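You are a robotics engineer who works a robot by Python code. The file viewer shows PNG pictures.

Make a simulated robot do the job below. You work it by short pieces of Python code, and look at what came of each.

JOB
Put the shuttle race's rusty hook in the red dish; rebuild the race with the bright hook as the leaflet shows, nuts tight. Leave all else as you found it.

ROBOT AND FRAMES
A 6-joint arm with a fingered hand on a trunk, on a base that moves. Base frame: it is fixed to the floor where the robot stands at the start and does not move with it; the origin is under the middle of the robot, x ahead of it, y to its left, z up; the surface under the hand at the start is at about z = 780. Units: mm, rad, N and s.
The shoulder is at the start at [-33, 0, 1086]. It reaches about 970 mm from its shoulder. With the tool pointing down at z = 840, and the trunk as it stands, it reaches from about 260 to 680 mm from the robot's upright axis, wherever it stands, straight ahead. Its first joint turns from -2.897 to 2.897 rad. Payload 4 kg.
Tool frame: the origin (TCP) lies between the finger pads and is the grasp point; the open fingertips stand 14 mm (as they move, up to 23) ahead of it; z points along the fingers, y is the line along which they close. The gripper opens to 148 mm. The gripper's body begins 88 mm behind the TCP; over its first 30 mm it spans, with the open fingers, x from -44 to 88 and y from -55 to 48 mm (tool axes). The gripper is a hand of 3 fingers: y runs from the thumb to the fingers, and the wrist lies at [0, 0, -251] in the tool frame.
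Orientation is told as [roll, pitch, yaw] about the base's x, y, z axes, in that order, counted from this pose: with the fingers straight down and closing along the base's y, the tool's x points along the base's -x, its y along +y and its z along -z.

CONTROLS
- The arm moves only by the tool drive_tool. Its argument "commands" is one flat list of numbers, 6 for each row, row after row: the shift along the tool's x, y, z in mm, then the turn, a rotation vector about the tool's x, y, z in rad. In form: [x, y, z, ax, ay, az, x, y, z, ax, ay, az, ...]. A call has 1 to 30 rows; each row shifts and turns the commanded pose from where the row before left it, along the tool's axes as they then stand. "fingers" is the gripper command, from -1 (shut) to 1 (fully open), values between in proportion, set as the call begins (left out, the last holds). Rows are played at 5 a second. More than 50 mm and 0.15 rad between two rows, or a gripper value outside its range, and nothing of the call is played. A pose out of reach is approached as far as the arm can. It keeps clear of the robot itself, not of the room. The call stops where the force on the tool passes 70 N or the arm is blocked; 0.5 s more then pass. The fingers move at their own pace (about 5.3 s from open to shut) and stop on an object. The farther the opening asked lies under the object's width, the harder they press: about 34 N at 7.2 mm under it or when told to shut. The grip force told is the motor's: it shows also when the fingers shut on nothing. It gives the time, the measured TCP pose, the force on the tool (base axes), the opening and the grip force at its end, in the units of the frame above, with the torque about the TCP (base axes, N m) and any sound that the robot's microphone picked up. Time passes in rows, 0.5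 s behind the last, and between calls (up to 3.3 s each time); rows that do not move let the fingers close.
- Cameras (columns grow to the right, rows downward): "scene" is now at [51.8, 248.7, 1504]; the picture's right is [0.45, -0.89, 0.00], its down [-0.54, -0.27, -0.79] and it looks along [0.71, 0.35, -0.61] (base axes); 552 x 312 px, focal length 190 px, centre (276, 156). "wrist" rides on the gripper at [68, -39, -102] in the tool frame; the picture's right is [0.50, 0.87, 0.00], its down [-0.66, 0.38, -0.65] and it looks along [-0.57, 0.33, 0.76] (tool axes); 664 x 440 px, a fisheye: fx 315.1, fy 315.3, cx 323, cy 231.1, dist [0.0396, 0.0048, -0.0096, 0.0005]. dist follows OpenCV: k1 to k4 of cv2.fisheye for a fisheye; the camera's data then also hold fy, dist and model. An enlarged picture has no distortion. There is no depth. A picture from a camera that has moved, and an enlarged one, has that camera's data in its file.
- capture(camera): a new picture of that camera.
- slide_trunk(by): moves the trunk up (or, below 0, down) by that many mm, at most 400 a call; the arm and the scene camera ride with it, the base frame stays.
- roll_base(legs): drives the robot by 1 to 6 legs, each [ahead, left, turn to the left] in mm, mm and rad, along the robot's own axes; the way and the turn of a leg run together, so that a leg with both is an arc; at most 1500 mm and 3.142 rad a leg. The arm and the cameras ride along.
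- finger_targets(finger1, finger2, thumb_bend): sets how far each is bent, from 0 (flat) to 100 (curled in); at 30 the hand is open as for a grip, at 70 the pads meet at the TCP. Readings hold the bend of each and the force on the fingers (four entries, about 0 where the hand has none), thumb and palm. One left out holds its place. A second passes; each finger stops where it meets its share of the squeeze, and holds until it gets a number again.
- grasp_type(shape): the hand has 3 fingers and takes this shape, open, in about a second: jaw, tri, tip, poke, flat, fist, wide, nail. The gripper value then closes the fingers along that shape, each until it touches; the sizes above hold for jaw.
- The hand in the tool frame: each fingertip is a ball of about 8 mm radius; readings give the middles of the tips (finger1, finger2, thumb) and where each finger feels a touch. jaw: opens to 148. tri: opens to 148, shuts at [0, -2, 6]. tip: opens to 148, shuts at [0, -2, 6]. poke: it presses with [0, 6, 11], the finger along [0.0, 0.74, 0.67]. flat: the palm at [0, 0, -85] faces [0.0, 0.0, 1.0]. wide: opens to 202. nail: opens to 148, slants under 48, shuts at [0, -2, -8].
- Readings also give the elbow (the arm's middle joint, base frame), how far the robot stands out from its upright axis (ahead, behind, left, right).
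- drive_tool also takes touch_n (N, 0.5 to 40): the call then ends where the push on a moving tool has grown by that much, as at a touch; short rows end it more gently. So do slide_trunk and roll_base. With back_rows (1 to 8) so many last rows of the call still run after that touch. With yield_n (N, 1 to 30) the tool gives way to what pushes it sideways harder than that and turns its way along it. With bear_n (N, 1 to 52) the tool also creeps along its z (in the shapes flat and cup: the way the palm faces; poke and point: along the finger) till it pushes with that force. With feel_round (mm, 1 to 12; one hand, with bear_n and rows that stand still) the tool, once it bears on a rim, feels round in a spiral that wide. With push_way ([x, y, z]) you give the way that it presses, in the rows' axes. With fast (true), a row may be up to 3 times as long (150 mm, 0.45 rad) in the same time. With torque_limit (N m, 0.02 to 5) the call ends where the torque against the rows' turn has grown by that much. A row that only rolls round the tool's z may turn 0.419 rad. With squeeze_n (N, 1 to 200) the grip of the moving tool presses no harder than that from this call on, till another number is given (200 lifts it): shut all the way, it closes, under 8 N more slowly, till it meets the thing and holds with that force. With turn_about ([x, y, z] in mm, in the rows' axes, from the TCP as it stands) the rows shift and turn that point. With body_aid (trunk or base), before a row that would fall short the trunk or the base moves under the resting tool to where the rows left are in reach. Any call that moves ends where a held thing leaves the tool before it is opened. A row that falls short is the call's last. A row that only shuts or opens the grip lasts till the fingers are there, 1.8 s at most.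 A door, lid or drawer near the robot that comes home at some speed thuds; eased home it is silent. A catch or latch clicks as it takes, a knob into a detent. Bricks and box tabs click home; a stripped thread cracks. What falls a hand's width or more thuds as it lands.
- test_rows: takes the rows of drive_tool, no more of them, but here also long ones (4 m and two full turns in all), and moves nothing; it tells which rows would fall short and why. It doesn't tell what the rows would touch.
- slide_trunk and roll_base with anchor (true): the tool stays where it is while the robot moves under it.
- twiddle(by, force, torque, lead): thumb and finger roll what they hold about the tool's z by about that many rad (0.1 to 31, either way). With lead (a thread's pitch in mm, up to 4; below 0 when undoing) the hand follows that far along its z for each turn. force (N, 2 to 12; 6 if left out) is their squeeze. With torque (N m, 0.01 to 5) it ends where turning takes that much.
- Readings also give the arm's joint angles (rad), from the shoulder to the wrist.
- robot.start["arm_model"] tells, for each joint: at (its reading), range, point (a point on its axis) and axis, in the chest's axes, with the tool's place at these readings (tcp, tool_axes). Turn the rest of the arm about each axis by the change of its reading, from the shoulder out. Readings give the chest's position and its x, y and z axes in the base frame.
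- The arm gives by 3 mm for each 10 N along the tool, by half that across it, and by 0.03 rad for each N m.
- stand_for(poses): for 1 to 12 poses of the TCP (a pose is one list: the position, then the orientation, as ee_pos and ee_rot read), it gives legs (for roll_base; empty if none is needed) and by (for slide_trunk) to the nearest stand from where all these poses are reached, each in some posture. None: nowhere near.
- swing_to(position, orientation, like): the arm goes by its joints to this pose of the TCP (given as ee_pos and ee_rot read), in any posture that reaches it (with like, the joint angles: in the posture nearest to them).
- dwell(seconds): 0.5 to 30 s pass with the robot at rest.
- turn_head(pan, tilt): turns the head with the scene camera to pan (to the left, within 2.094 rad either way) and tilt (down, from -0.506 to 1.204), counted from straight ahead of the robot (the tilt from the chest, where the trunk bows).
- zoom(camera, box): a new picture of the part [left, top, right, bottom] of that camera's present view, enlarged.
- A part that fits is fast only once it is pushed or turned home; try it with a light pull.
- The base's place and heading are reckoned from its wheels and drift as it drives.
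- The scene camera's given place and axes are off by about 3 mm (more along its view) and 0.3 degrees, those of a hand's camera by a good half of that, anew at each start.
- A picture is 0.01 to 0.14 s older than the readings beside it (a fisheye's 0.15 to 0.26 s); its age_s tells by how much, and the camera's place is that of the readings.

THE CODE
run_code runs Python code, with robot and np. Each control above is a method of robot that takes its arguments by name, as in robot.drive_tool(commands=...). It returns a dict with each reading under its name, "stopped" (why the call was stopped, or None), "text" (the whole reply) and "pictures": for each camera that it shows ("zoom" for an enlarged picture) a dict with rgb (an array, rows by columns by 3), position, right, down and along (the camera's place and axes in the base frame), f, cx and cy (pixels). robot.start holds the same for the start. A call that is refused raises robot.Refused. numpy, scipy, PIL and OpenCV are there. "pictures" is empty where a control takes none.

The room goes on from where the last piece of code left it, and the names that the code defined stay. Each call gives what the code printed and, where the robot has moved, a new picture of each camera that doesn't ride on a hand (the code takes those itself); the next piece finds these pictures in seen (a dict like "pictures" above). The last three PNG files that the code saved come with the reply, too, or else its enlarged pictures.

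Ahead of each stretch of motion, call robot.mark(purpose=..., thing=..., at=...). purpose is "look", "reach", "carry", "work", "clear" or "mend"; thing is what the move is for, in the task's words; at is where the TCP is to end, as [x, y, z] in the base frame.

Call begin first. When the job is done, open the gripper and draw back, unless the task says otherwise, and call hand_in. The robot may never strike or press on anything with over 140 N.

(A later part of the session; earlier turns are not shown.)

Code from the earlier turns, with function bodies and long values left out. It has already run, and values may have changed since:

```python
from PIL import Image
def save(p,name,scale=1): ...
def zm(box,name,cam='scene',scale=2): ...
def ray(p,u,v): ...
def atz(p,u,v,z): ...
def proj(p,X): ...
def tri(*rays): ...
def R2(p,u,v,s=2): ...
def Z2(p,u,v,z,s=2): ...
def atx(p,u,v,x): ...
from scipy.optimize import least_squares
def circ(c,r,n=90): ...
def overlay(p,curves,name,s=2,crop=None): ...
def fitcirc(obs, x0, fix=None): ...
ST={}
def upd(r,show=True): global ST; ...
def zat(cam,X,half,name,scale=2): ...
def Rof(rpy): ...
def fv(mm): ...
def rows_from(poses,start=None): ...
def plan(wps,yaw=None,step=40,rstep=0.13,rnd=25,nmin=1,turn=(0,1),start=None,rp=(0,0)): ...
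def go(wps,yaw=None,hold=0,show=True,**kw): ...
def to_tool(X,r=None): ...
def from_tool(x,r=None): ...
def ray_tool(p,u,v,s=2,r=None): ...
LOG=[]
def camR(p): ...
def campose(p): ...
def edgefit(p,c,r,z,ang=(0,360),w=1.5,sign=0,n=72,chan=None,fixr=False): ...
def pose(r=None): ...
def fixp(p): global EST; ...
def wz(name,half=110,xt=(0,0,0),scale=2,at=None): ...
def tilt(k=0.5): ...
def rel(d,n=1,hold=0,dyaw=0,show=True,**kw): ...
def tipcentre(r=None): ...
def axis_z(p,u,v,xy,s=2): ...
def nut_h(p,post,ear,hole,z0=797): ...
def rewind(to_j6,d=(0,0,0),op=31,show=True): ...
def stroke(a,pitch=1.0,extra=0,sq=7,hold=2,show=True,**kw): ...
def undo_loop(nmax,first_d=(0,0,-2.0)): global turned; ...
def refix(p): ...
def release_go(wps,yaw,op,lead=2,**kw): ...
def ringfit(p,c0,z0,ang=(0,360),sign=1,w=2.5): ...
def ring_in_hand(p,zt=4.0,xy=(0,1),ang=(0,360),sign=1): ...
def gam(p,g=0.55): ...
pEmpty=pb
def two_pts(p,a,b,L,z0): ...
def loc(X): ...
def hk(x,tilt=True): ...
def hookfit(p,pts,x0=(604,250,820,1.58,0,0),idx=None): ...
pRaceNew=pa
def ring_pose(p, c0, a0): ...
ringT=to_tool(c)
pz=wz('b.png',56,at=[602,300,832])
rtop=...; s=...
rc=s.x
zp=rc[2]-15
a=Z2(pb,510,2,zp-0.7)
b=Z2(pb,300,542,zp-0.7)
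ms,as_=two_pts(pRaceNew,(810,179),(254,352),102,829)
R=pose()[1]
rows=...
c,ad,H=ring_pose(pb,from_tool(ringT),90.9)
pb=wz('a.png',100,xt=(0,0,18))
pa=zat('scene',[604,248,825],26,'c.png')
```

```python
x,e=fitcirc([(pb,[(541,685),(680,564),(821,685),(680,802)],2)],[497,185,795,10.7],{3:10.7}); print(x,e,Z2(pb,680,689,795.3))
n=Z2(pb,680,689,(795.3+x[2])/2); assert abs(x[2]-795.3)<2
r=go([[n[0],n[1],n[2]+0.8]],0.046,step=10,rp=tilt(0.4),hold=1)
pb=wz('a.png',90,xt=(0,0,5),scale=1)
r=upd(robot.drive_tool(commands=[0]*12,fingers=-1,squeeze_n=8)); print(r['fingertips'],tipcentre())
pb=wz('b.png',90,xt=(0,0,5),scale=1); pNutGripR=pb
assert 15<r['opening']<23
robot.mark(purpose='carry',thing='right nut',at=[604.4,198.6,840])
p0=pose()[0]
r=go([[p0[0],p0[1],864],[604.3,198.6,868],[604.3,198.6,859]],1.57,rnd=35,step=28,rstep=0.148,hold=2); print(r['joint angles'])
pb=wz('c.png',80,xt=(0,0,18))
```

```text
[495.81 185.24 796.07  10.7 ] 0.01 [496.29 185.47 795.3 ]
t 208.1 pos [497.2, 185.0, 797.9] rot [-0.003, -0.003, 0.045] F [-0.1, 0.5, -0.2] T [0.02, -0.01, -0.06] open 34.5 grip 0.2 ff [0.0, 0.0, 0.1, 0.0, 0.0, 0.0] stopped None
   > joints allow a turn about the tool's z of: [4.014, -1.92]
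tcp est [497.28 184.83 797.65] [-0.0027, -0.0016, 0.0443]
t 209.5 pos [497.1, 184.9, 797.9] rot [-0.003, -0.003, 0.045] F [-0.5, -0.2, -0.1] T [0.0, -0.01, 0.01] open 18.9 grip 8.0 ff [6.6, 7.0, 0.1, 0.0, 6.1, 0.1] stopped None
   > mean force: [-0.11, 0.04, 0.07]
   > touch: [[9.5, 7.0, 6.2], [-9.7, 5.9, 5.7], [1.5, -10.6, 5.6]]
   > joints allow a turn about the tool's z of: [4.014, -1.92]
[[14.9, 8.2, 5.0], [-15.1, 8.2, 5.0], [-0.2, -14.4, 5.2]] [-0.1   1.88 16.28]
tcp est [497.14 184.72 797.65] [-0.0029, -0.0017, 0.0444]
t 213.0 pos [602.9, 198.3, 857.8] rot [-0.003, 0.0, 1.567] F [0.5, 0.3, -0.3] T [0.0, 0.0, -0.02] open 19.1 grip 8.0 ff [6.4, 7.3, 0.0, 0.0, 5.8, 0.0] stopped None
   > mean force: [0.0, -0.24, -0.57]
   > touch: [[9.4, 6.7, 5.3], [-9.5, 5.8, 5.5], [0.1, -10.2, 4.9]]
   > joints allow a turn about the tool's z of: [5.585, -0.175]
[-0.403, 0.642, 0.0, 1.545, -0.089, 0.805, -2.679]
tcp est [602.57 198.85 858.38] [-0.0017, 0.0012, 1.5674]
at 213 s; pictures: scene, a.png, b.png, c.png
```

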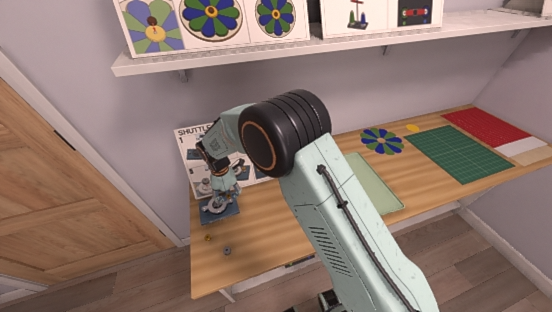

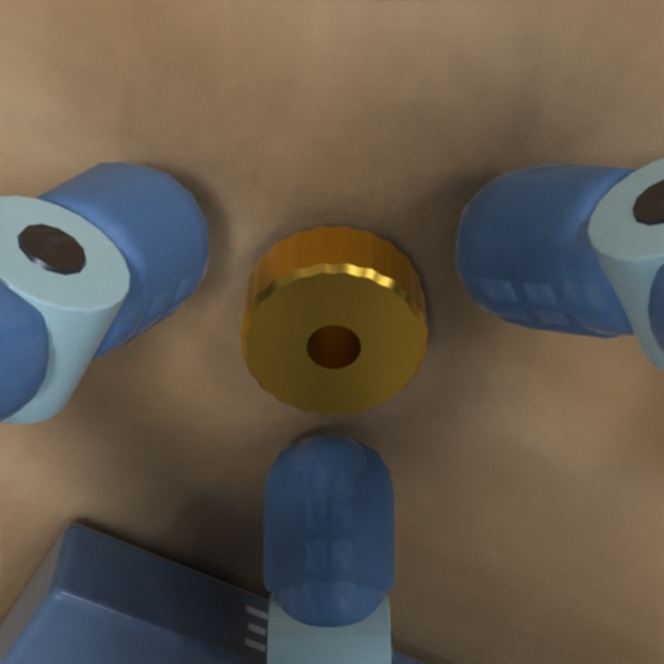

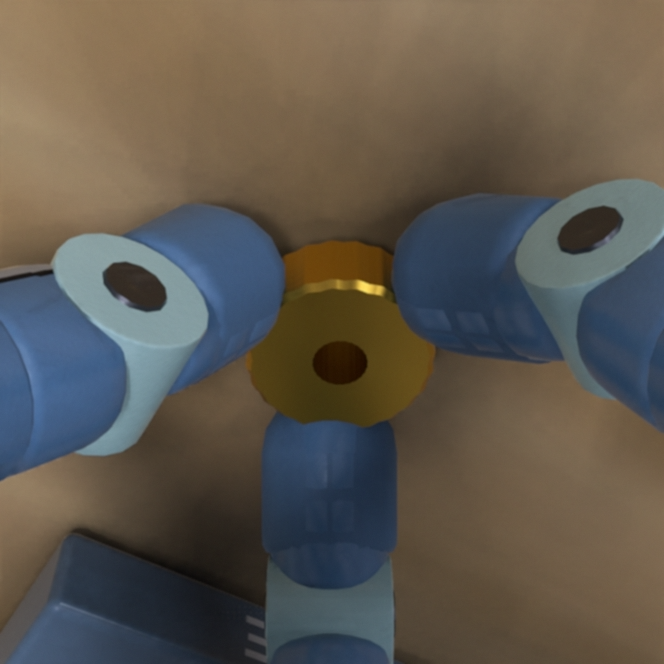

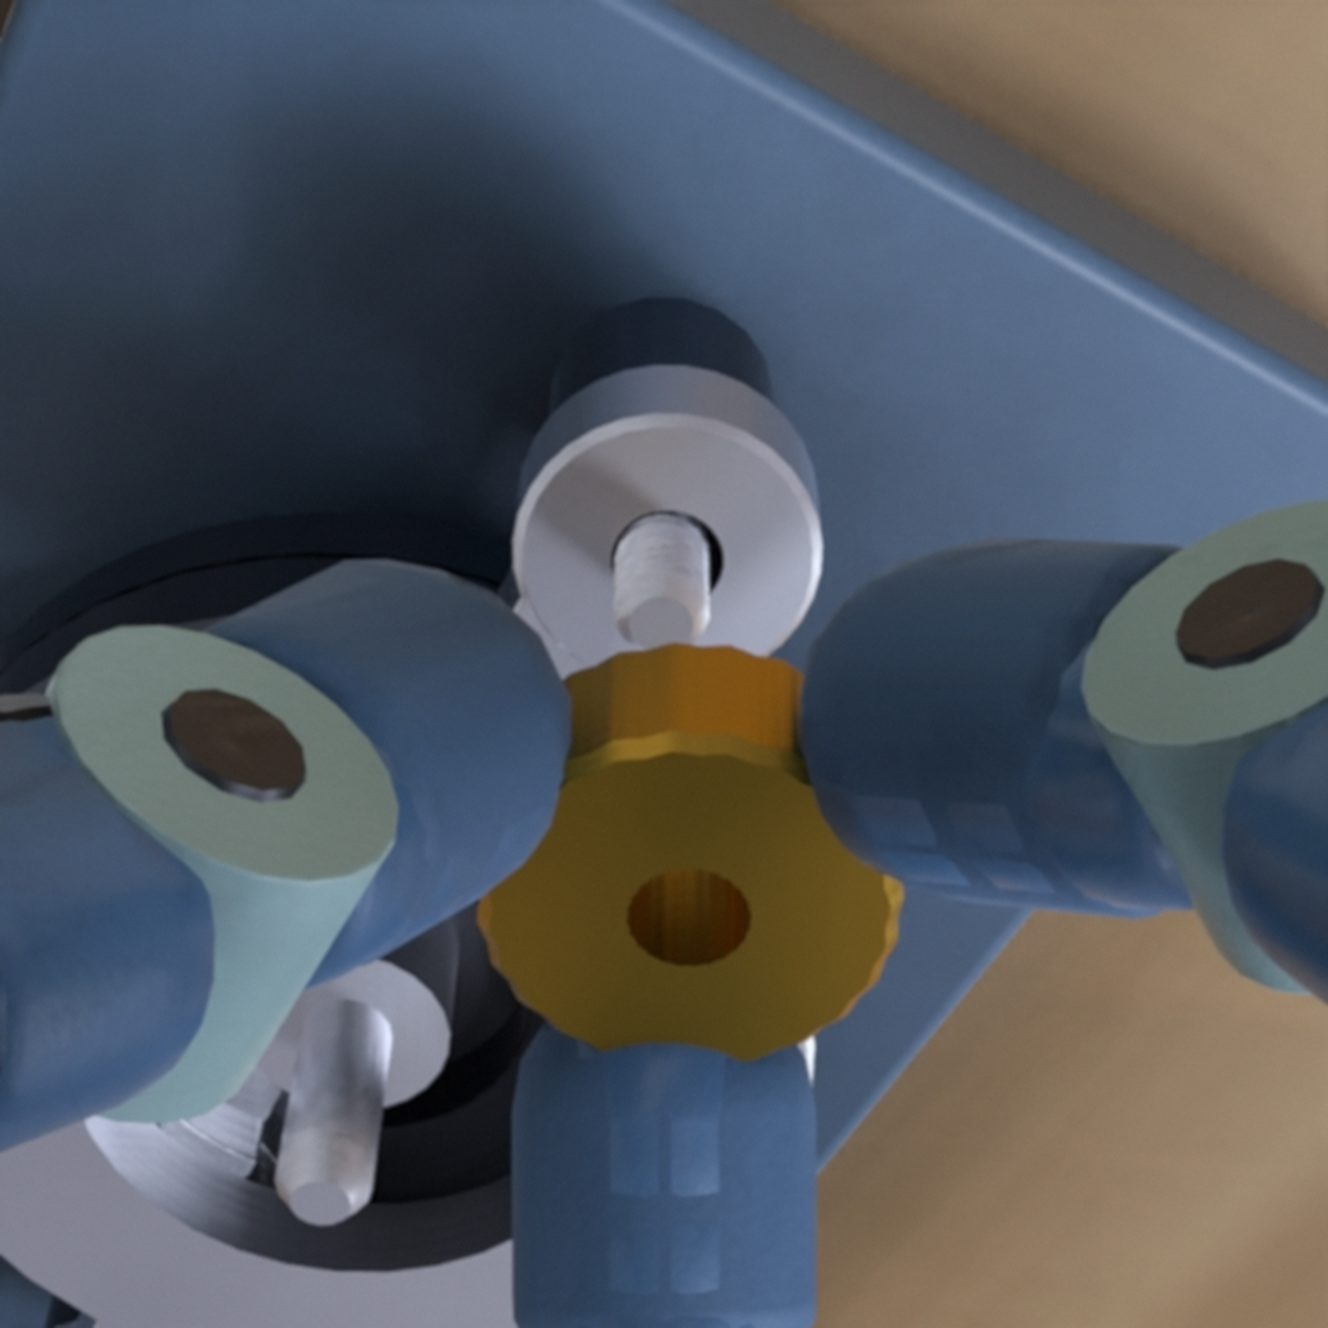

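```python
def ear_ring_fit(p,earpts,ringpts,side,z0=821,rear=9.95):
    a=np.radians(90.85); d=side*51*np.array([np.cos(a),np.sin(a)])
    def res(x):
        return [np.linalg.norm(Z2(p,u,v,x[2]-0.7)[:2]-x[:2]-d)-rear for u,v in earpts]+[np.linalg.norm(Z2(p,u,v,x[2])[:2]-x[:2])-20.95 for u,v in ringpts]
    s=least_squares(res,[603.5,249.5,z0]); return s.x,s.x[:2]+d,np.abs(s.fun).max()
def width_pos(p,l,r_,hole,R_):
    # place along the hole's ray at which the silhouette has radius R_
    o,d=R2(p,*hole); _,a=R2(p,*l); _,b=R2(p,*r_); h=np.arccos(a@b)/2
    return o+d*R_/np.sin(h), h
# calibrate on the picture of the nut still on its stud
pK=refix([p for s,p in LOG if abs(s['time']-67.7)<0.2][0])
x,ear,e=ear_ring_fit(pK,[(690,471),(600,497),(780,495)],[(97,1045),(380,1247),(340,876),(170,1175)],-1); print(x,ear,e)
N_=axis_z(pK,692,755,ear); _,h=width_pos(pK,(502,750),(884,750),(692,755),11.4); Rn=np.linalg.norm(N_-pK['position'])*np.sin(h); print('nut',N_,N_[2]-x[2],'R',Rn,(N_-pK['tcp'])@pK['R'])
x,ear,e=ear_ring_fit(pb,[(512,555),(823,555),(667,413),(560,452),(775,452)],[(370,1271),(85,1120),(200,1232)],-1); print(x,ear,e,Z2(pb,667,560,x[2]))
stud=Z2(pb,662,623,x[2]+8.4); print('stud',stud,'post',nut_h(pb,(660,297),(667,365),(689,917),x[2]-22.5)[:2])
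N_,h=width_pos(pb,(478,910),(904,910),(689,917),Rn); print('nut',N_,to_tool(N_))
print('grip pic',(Z2(pNutGripR,680,725,795.7)-pNutGripR['tcp'])@pNutGripR['R'])
pa=zat('scene',[604,215,835],20,'c.png')
```

```text
[603.29 249.24 821.67] [604.04 198.24] 0.0725553263687786
nut [604.12 198.29 837.34] 15.67297730204416 R 11.485558141034643 [ 0.65  1.05 -0.12]
[602.71 248.77 822.44] [603.47 197.78] 0.12457307335248835 [603.53 197.74 822.44]
stud [603.97 197.6  830.84] post (array([604.01, 198.  ]), array([603.53, 197.89]))
nut [601.51 198.86 857.62] [-0.    1.07  0.76]
grip pic [-0.45  1.32  1.95]
at 213 s; pictures: c.png
```

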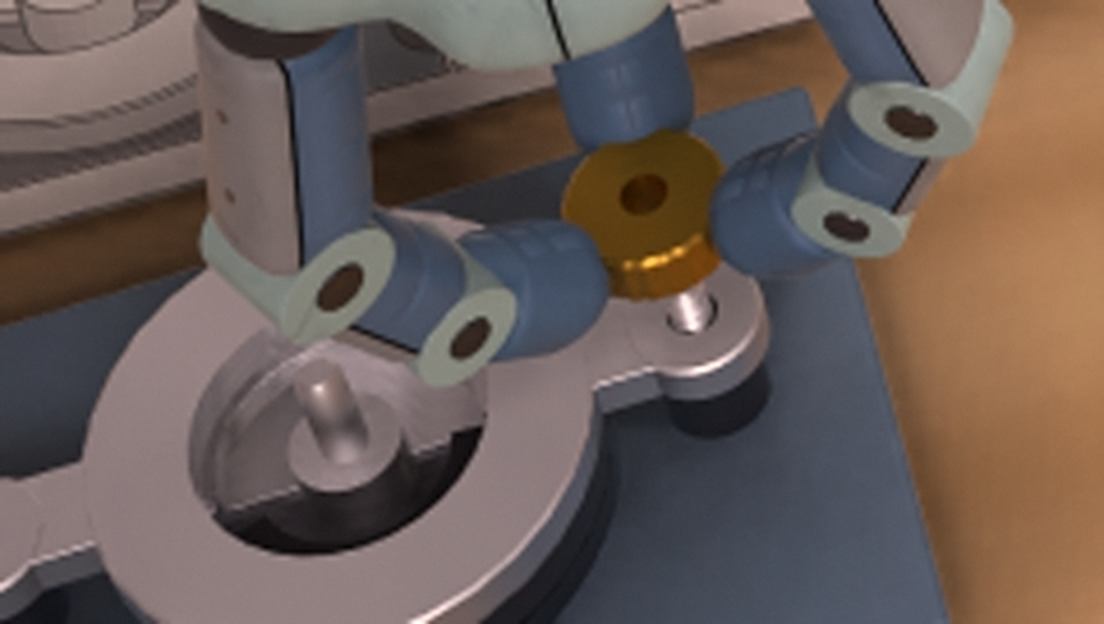

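```python
refR=dict(p=pb,x=x,stud=stud)
r=rel([2.55,-1.3,-9.5],n=3,hold=2)
pb=wz('c.png',80,xt=(0,0,14))
pa=zat('scene',[604,215,835],20,'b.png')
```

```text
t 214.1 pos [606.1, 198.6, 849.1] rot [-0.003, 0.002, 1.573] F [-0.5, -0.7, -1.1] T [-0.01, 0.0, 0.01] open 19.3 grip 8.2 ff [6.2, 7.4, 0.0, 0.0, 5.6, 0.0] stopped None
   > mean force: [0.03, 0.38, -0.45]
   > touch: [[9.4, 7.4, 5.1], [-10.3, 5.4, 4.4], [0.0, -8.5, 4.7]]
   > joints allow a turn about the tool's z of: [5.585, -0.175]
tcp est [605.63 198.54 849.09] [-0.0022, 0.0005, 1.5754]
at 214 s; pictures: scene, c.png, b.png
```

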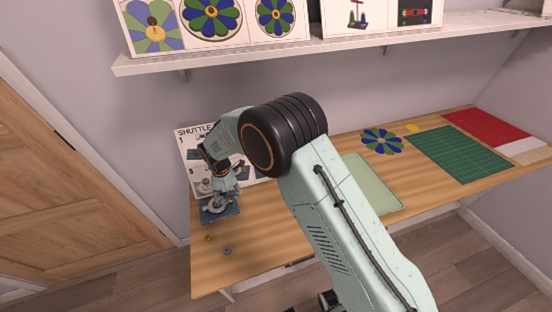

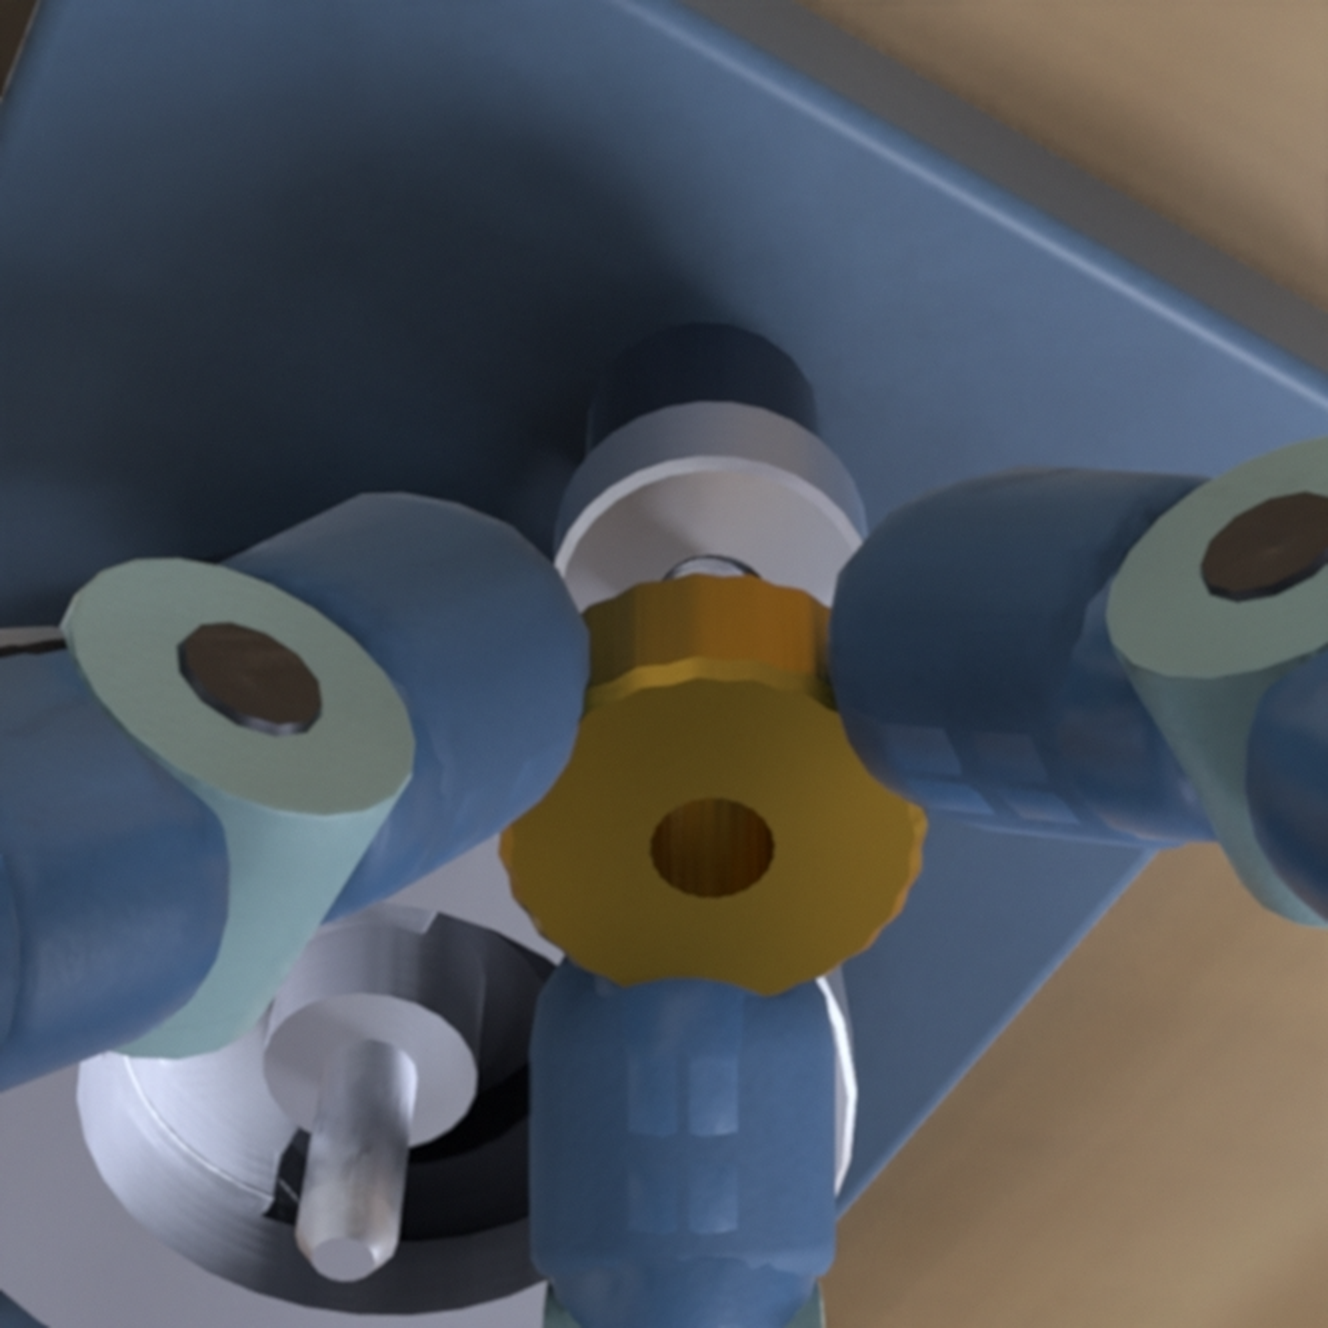

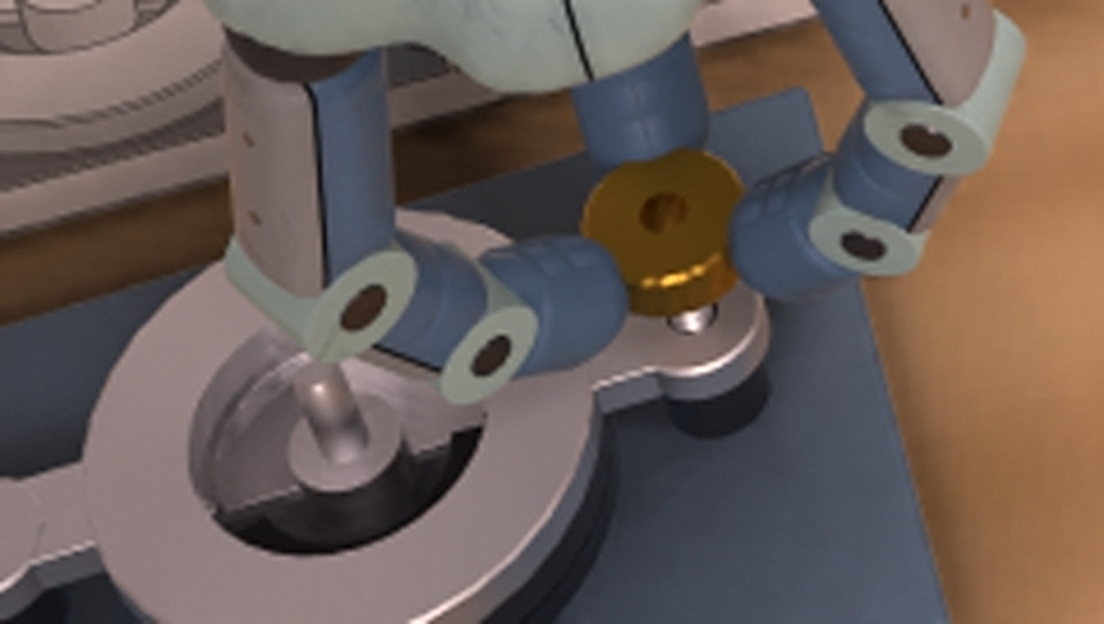

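```python
x,ear,e=ear_ring_fit(pb,[(555,562),(711,455),(600,499),(820,496),(862,545)],[(380,1314),(77,1088),(438,912),(200,1263),(560,962)],-1); print(x,ear,e)
stud=ear+np.array([0.5,-0.1])
N_,h=width_pos(pb,(500,845),(927,835),(712,847),Rn); print('nut',N_,to_tool(N_),'offset',stud-N_[:2], 'height over seat',N_[2]-x[2]-13.7)
d=stud-N_[:2]; assert np.linalg.norm(d)<1.6
R=pose()[1]
rows=[*(R.T@np.array([d[0],d[1],-1.5])),0,0,0]+[*(R.T@np.array([0,0,-1.2])),0,0,0]*9
r=upd(robot.drive_tool(commands=[float(v) for v in rows],touch_n=2.5))
pb=wz('c.png',90,xt=(0,0,5))
pa=zat('scene',[604,215,835],20,'b.png')
```

```text
[602.94 249.88 822.53] [603.69 198.88] 0.41216370496722377
nut [604.17 198.46 847.88] [0.07 1.47 1.21] offset [0.03 0.33] height over seat 11.651657469000089
t 216.7 pos [605.8, 197.2, 840.2] rot [-0.003, 0.002, 1.573] F [0.1, -0.2, 0.6] T [-0.03, 0.02, 0.03] open 19.3 grip 7.7 ff [7.3, 7.7, 0.0, 0.0, 5.7, 0.0] stopped stopped in row 10: the force on the tool changed by as much as was asked; the commanded pose now lies on the row's line, as far along as the tool got
   > touch: [[9.5, 7.7, 6.2], [-10.7, 7.7, 5.0], [0.5, -8.9, 5.1]]
   > joints allow a turn about the tool's z of: [5.585, -0.175]
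   > stopped in row 10: the force on the tool changed by as much as was asked; the commanded pose now lies on the row's line, as far along as the tool got
tcp est [605.89 197.75 840.19] [-0.0007, 0.0, 1.576]
at 217 s; pictures: scene, c.png, b.png
```

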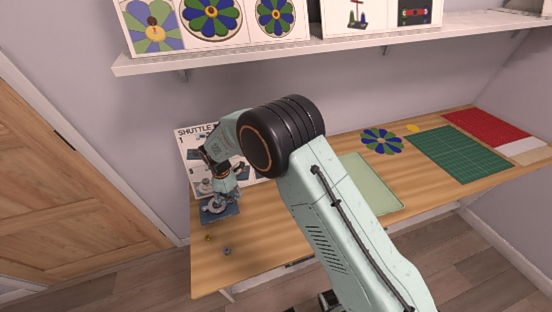

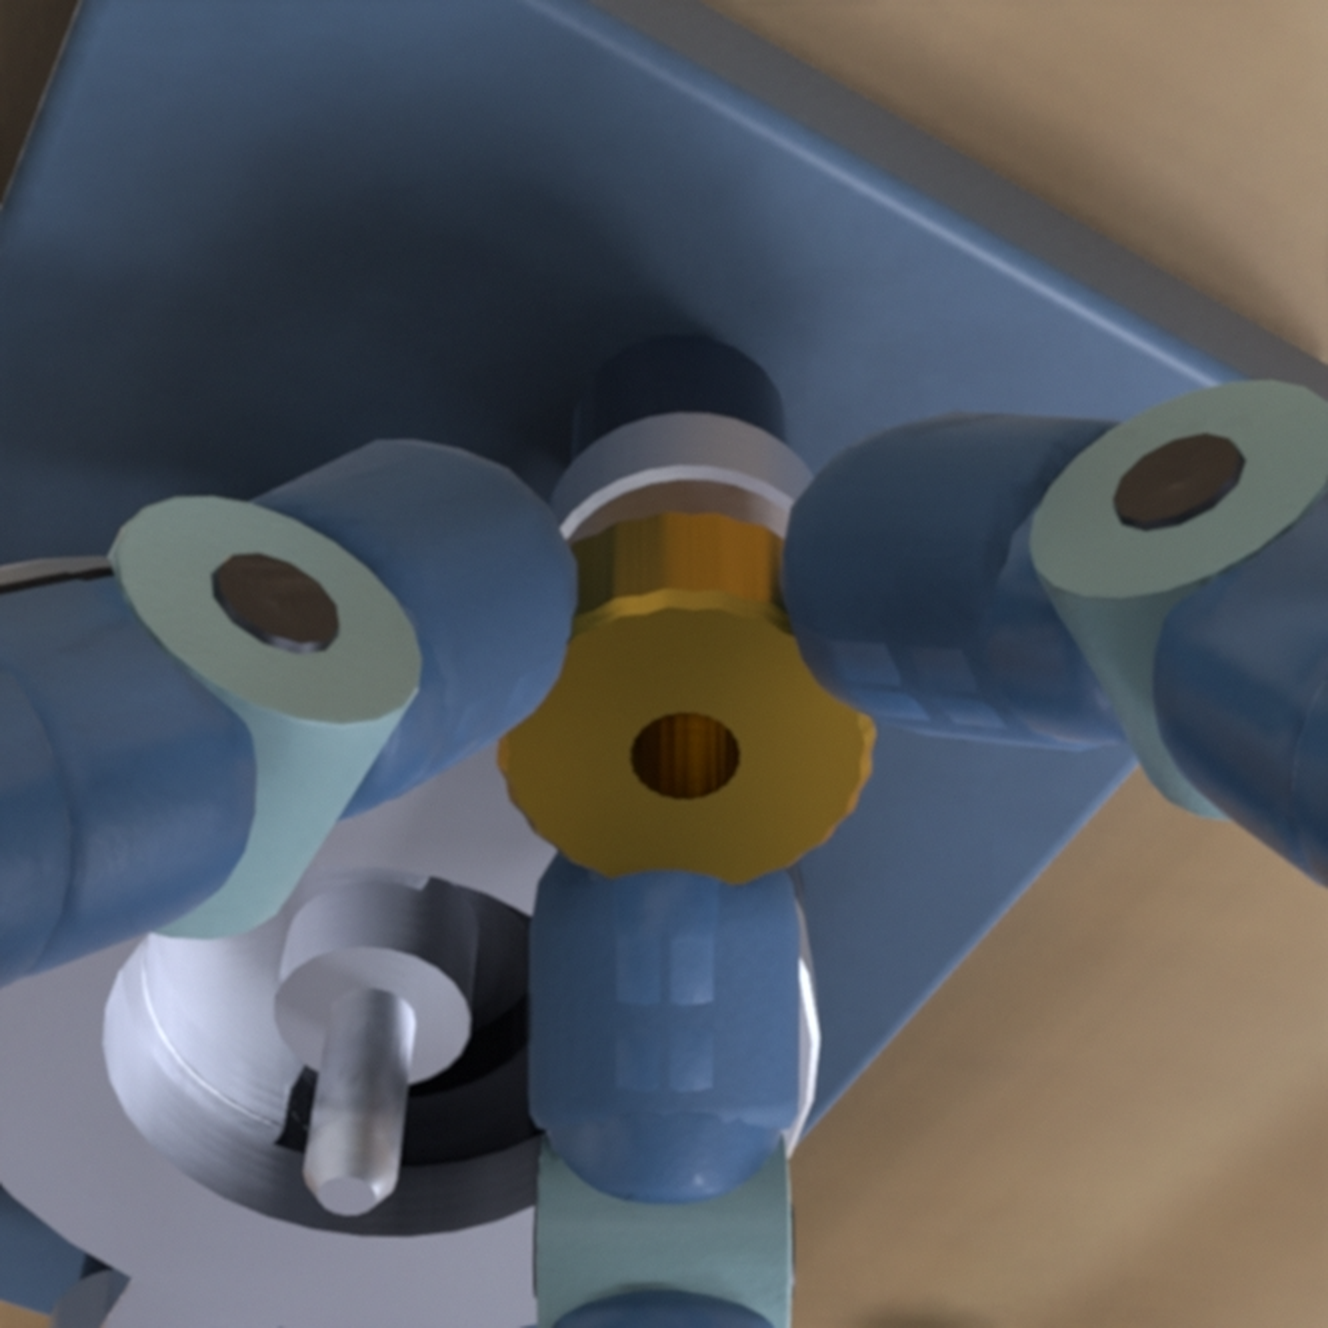

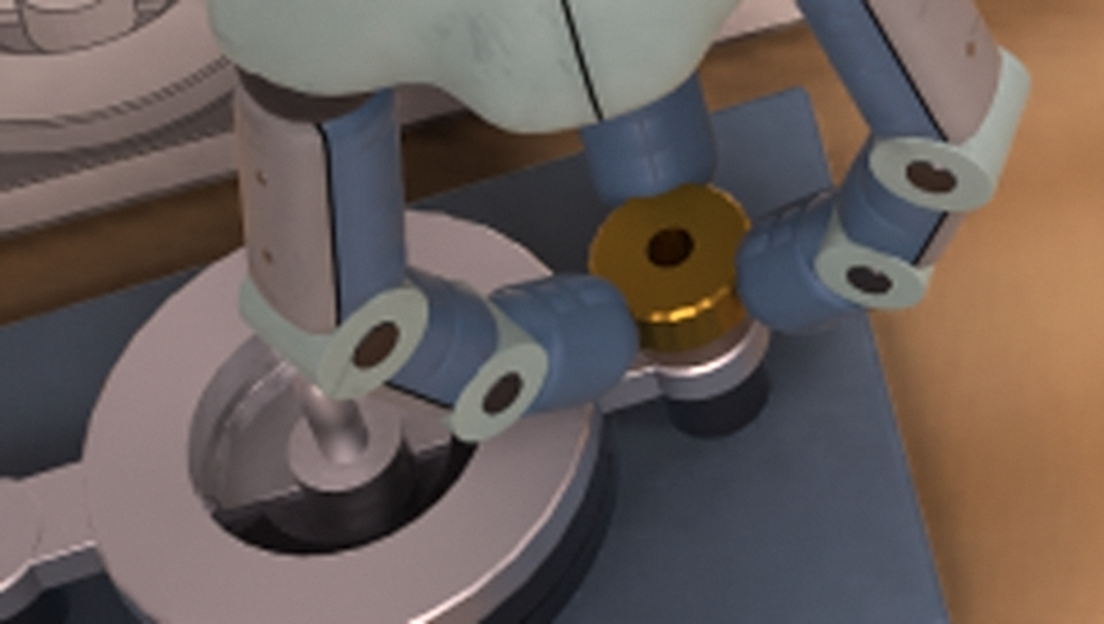

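```python
x,ear,e=ear_ring_fit(pb,[(688,465),(590,497),(790,497)],[(380,1236),(104,1035),(432,877),(200,1182),(530,916)],-1); print(x,ear,e)
N_,h=width_pos(pb,(497,755),(875,745),(685,755),Rn); print('nut',N_,to_tool(N_),'height over seat',axis_z(pb,685,755,ear+[0.5,-0.1])[2]-x[2]-13.7)
robot.mark(purpose='work',thing='right nut',at=[604.5,198,836])
nt=[0.0,1.4,0.0]
try:
    r=stroke(5.36,extra=0.6,sq=8,turn_about=nt,torque_limit=0.15)
except robot.Refused as e:
    print('refused',e)
print(ST['joint angles'],tipcentre())
pb=wz('c.png',90,xt=(0,0,5))
pa=zat('scene',[604,215,835],20,'b.png')
```

```text
[602.87 248.34 822.81] [603.63 197.35] 0.08723712288458074
nut [603.94 197.77 839.3 ] [-0.03  1.95  0.89] height over seat 3.4785104646585303
t 219.8 pos [604.8, 198.8, 839.0] rot [-0.003, -0.007, 2.49] F [-0.1, -0.3, 2.2] T [0.0, 0.01, 0.0] open 19.9 grip 8.3 ff [7.8, 7.8, 0.0, 0.1, 6.1, 0.1] stopped None
   > mean force: [-0.05, 0.41, 2.62]
   > touch: [[9.5, 7.6, 4.9], [-11.1, 6.0, 4.9], [0.3, -9.5, 4.9]]
   > joints allow a turn about the tool's z of: [0.349, -5.585]
[-0.396, 0.682, 0.0, 1.532, -0.08, 0.777, 2.669] [-0.72  1.98 16.39]
tcp est [604.73 198.89 838.64] [-0.0042, -0.0051, 2.4914]
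at 220 s; pictures: scene, c.png, b.png
```

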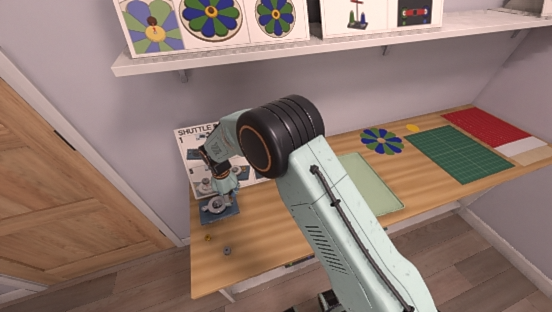

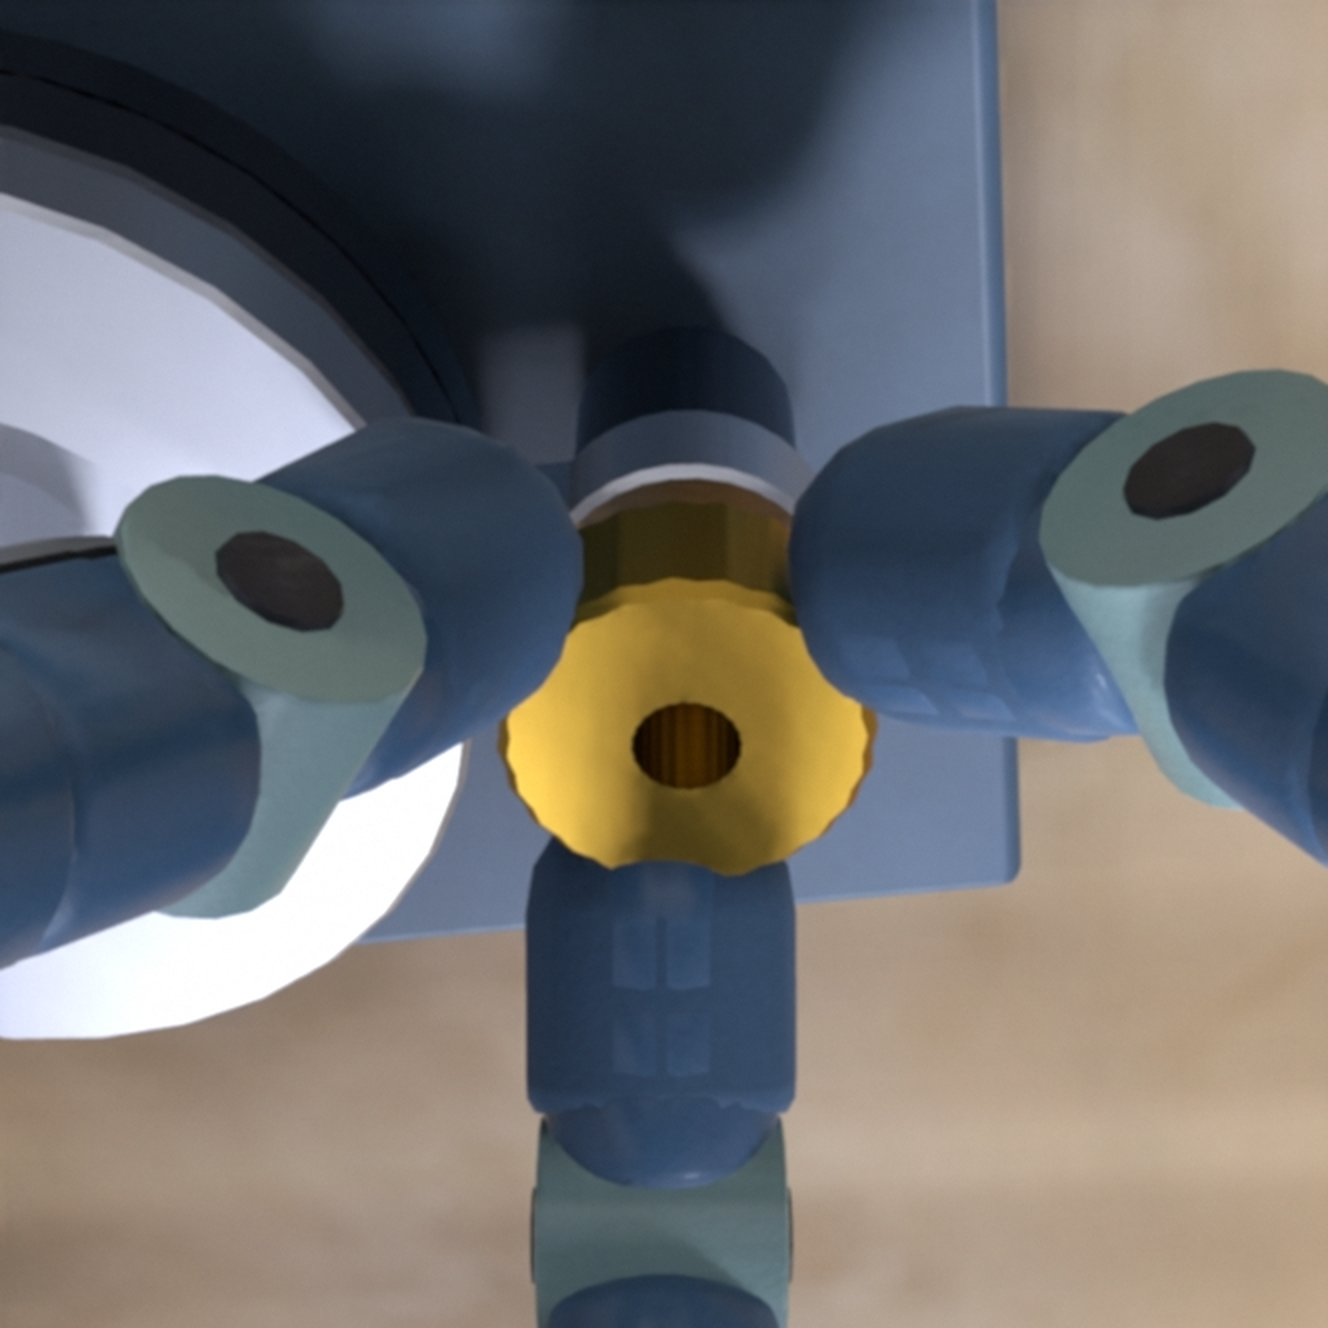

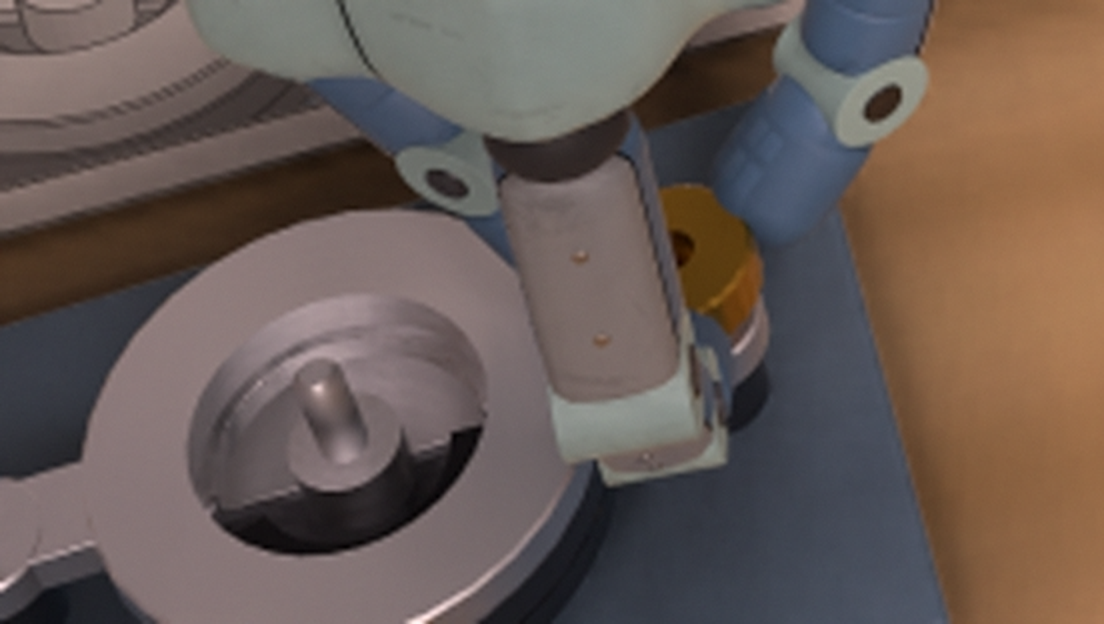

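```python
d=pose()[1]@np.array([-0.2,1.3,0.2])
r=rewind(-2.7,d=d); turned=5.36
pb=wz('c.png',90,xt=(0,0,5))
pa=zat('scene',[604,215,835],20,'b.png'); pS1=pa
r=stroke(5.39,sq=8,torque_limit=0.12); turned+=5.39; print(ST['joint angles'],tipcentre())
assert not r['stopped']
r=rewind(-2.7)
pb=wz('a.png',90,xt=(0,0,5))
pS2=zat('scene',[604,215,835],20,'b.png')
A=np.hstack([pS1['rgb'][80:230,280:400],pS2['rgb'][80:230,280:400]]); Image.fromarray(A.astype('uint8')).resize((1200,750),Image.LANCZOS).save('b.png')
```

```text
t 223.9 pos [604.3, 197.8, 837.0] rot [-0.001, 0.001, 1.588] F [-0.5, 0.3, 0.4] T [0.01, 0.0, -0.02] open 32.4 grip 0.1 ff [0.0, 0.0, 0.1, 0.0, 0.0, 0.1] stopped None
   > joints allow a turn about the tool's z of: [5.585, -0.175]
tcp est [603.78 198.92 837.18] [0.0007, -0.0006, 1.5889]
t 228.1 pos [603.8, 198.6, 835.9] rot [-0.004, 0.003, 2.473] F [1.1, 1.9, 1.4] T [0.01, 0.02, 0.02] open 20.0 grip 7.6 ff [6.0, 7.0, 0.0, 0.0, 7.1, 0.1] stopped None
   > mean force: [0.26, 1.57, 0.7]
   > touch: [[9.5, 6.1, 5.1], [-10.7, 3.9, 5.1], [-1.8, -11.2, 4.6]]
   > joints allow a turn about the tool's z of: [0.175, -5.585]
[-0.398, 0.681, 0.0, 1.545, -0.089, 0.764, 2.698] [-0.64  0.08 17.12]
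t 232.2 pos [603.8, 198.7, 835.8] rot [0.0, 0.0, 1.596] F [0.8, 0.1, -0.3] T [0.01, -0.01, 0.02] open 31.6 grip 0.2 ff [0.1, 0.0, 0.1, 0.0, 0.0, 0.0] stopped None
   > joints allow a turn about the tool's z of: [5.585, -0.175]
tcp est [603.75 198.94 836.1 ] [0.0034, -0.001, 1.5961]
at 232 s; pictures: scene, c.png, a.png, b.png
```

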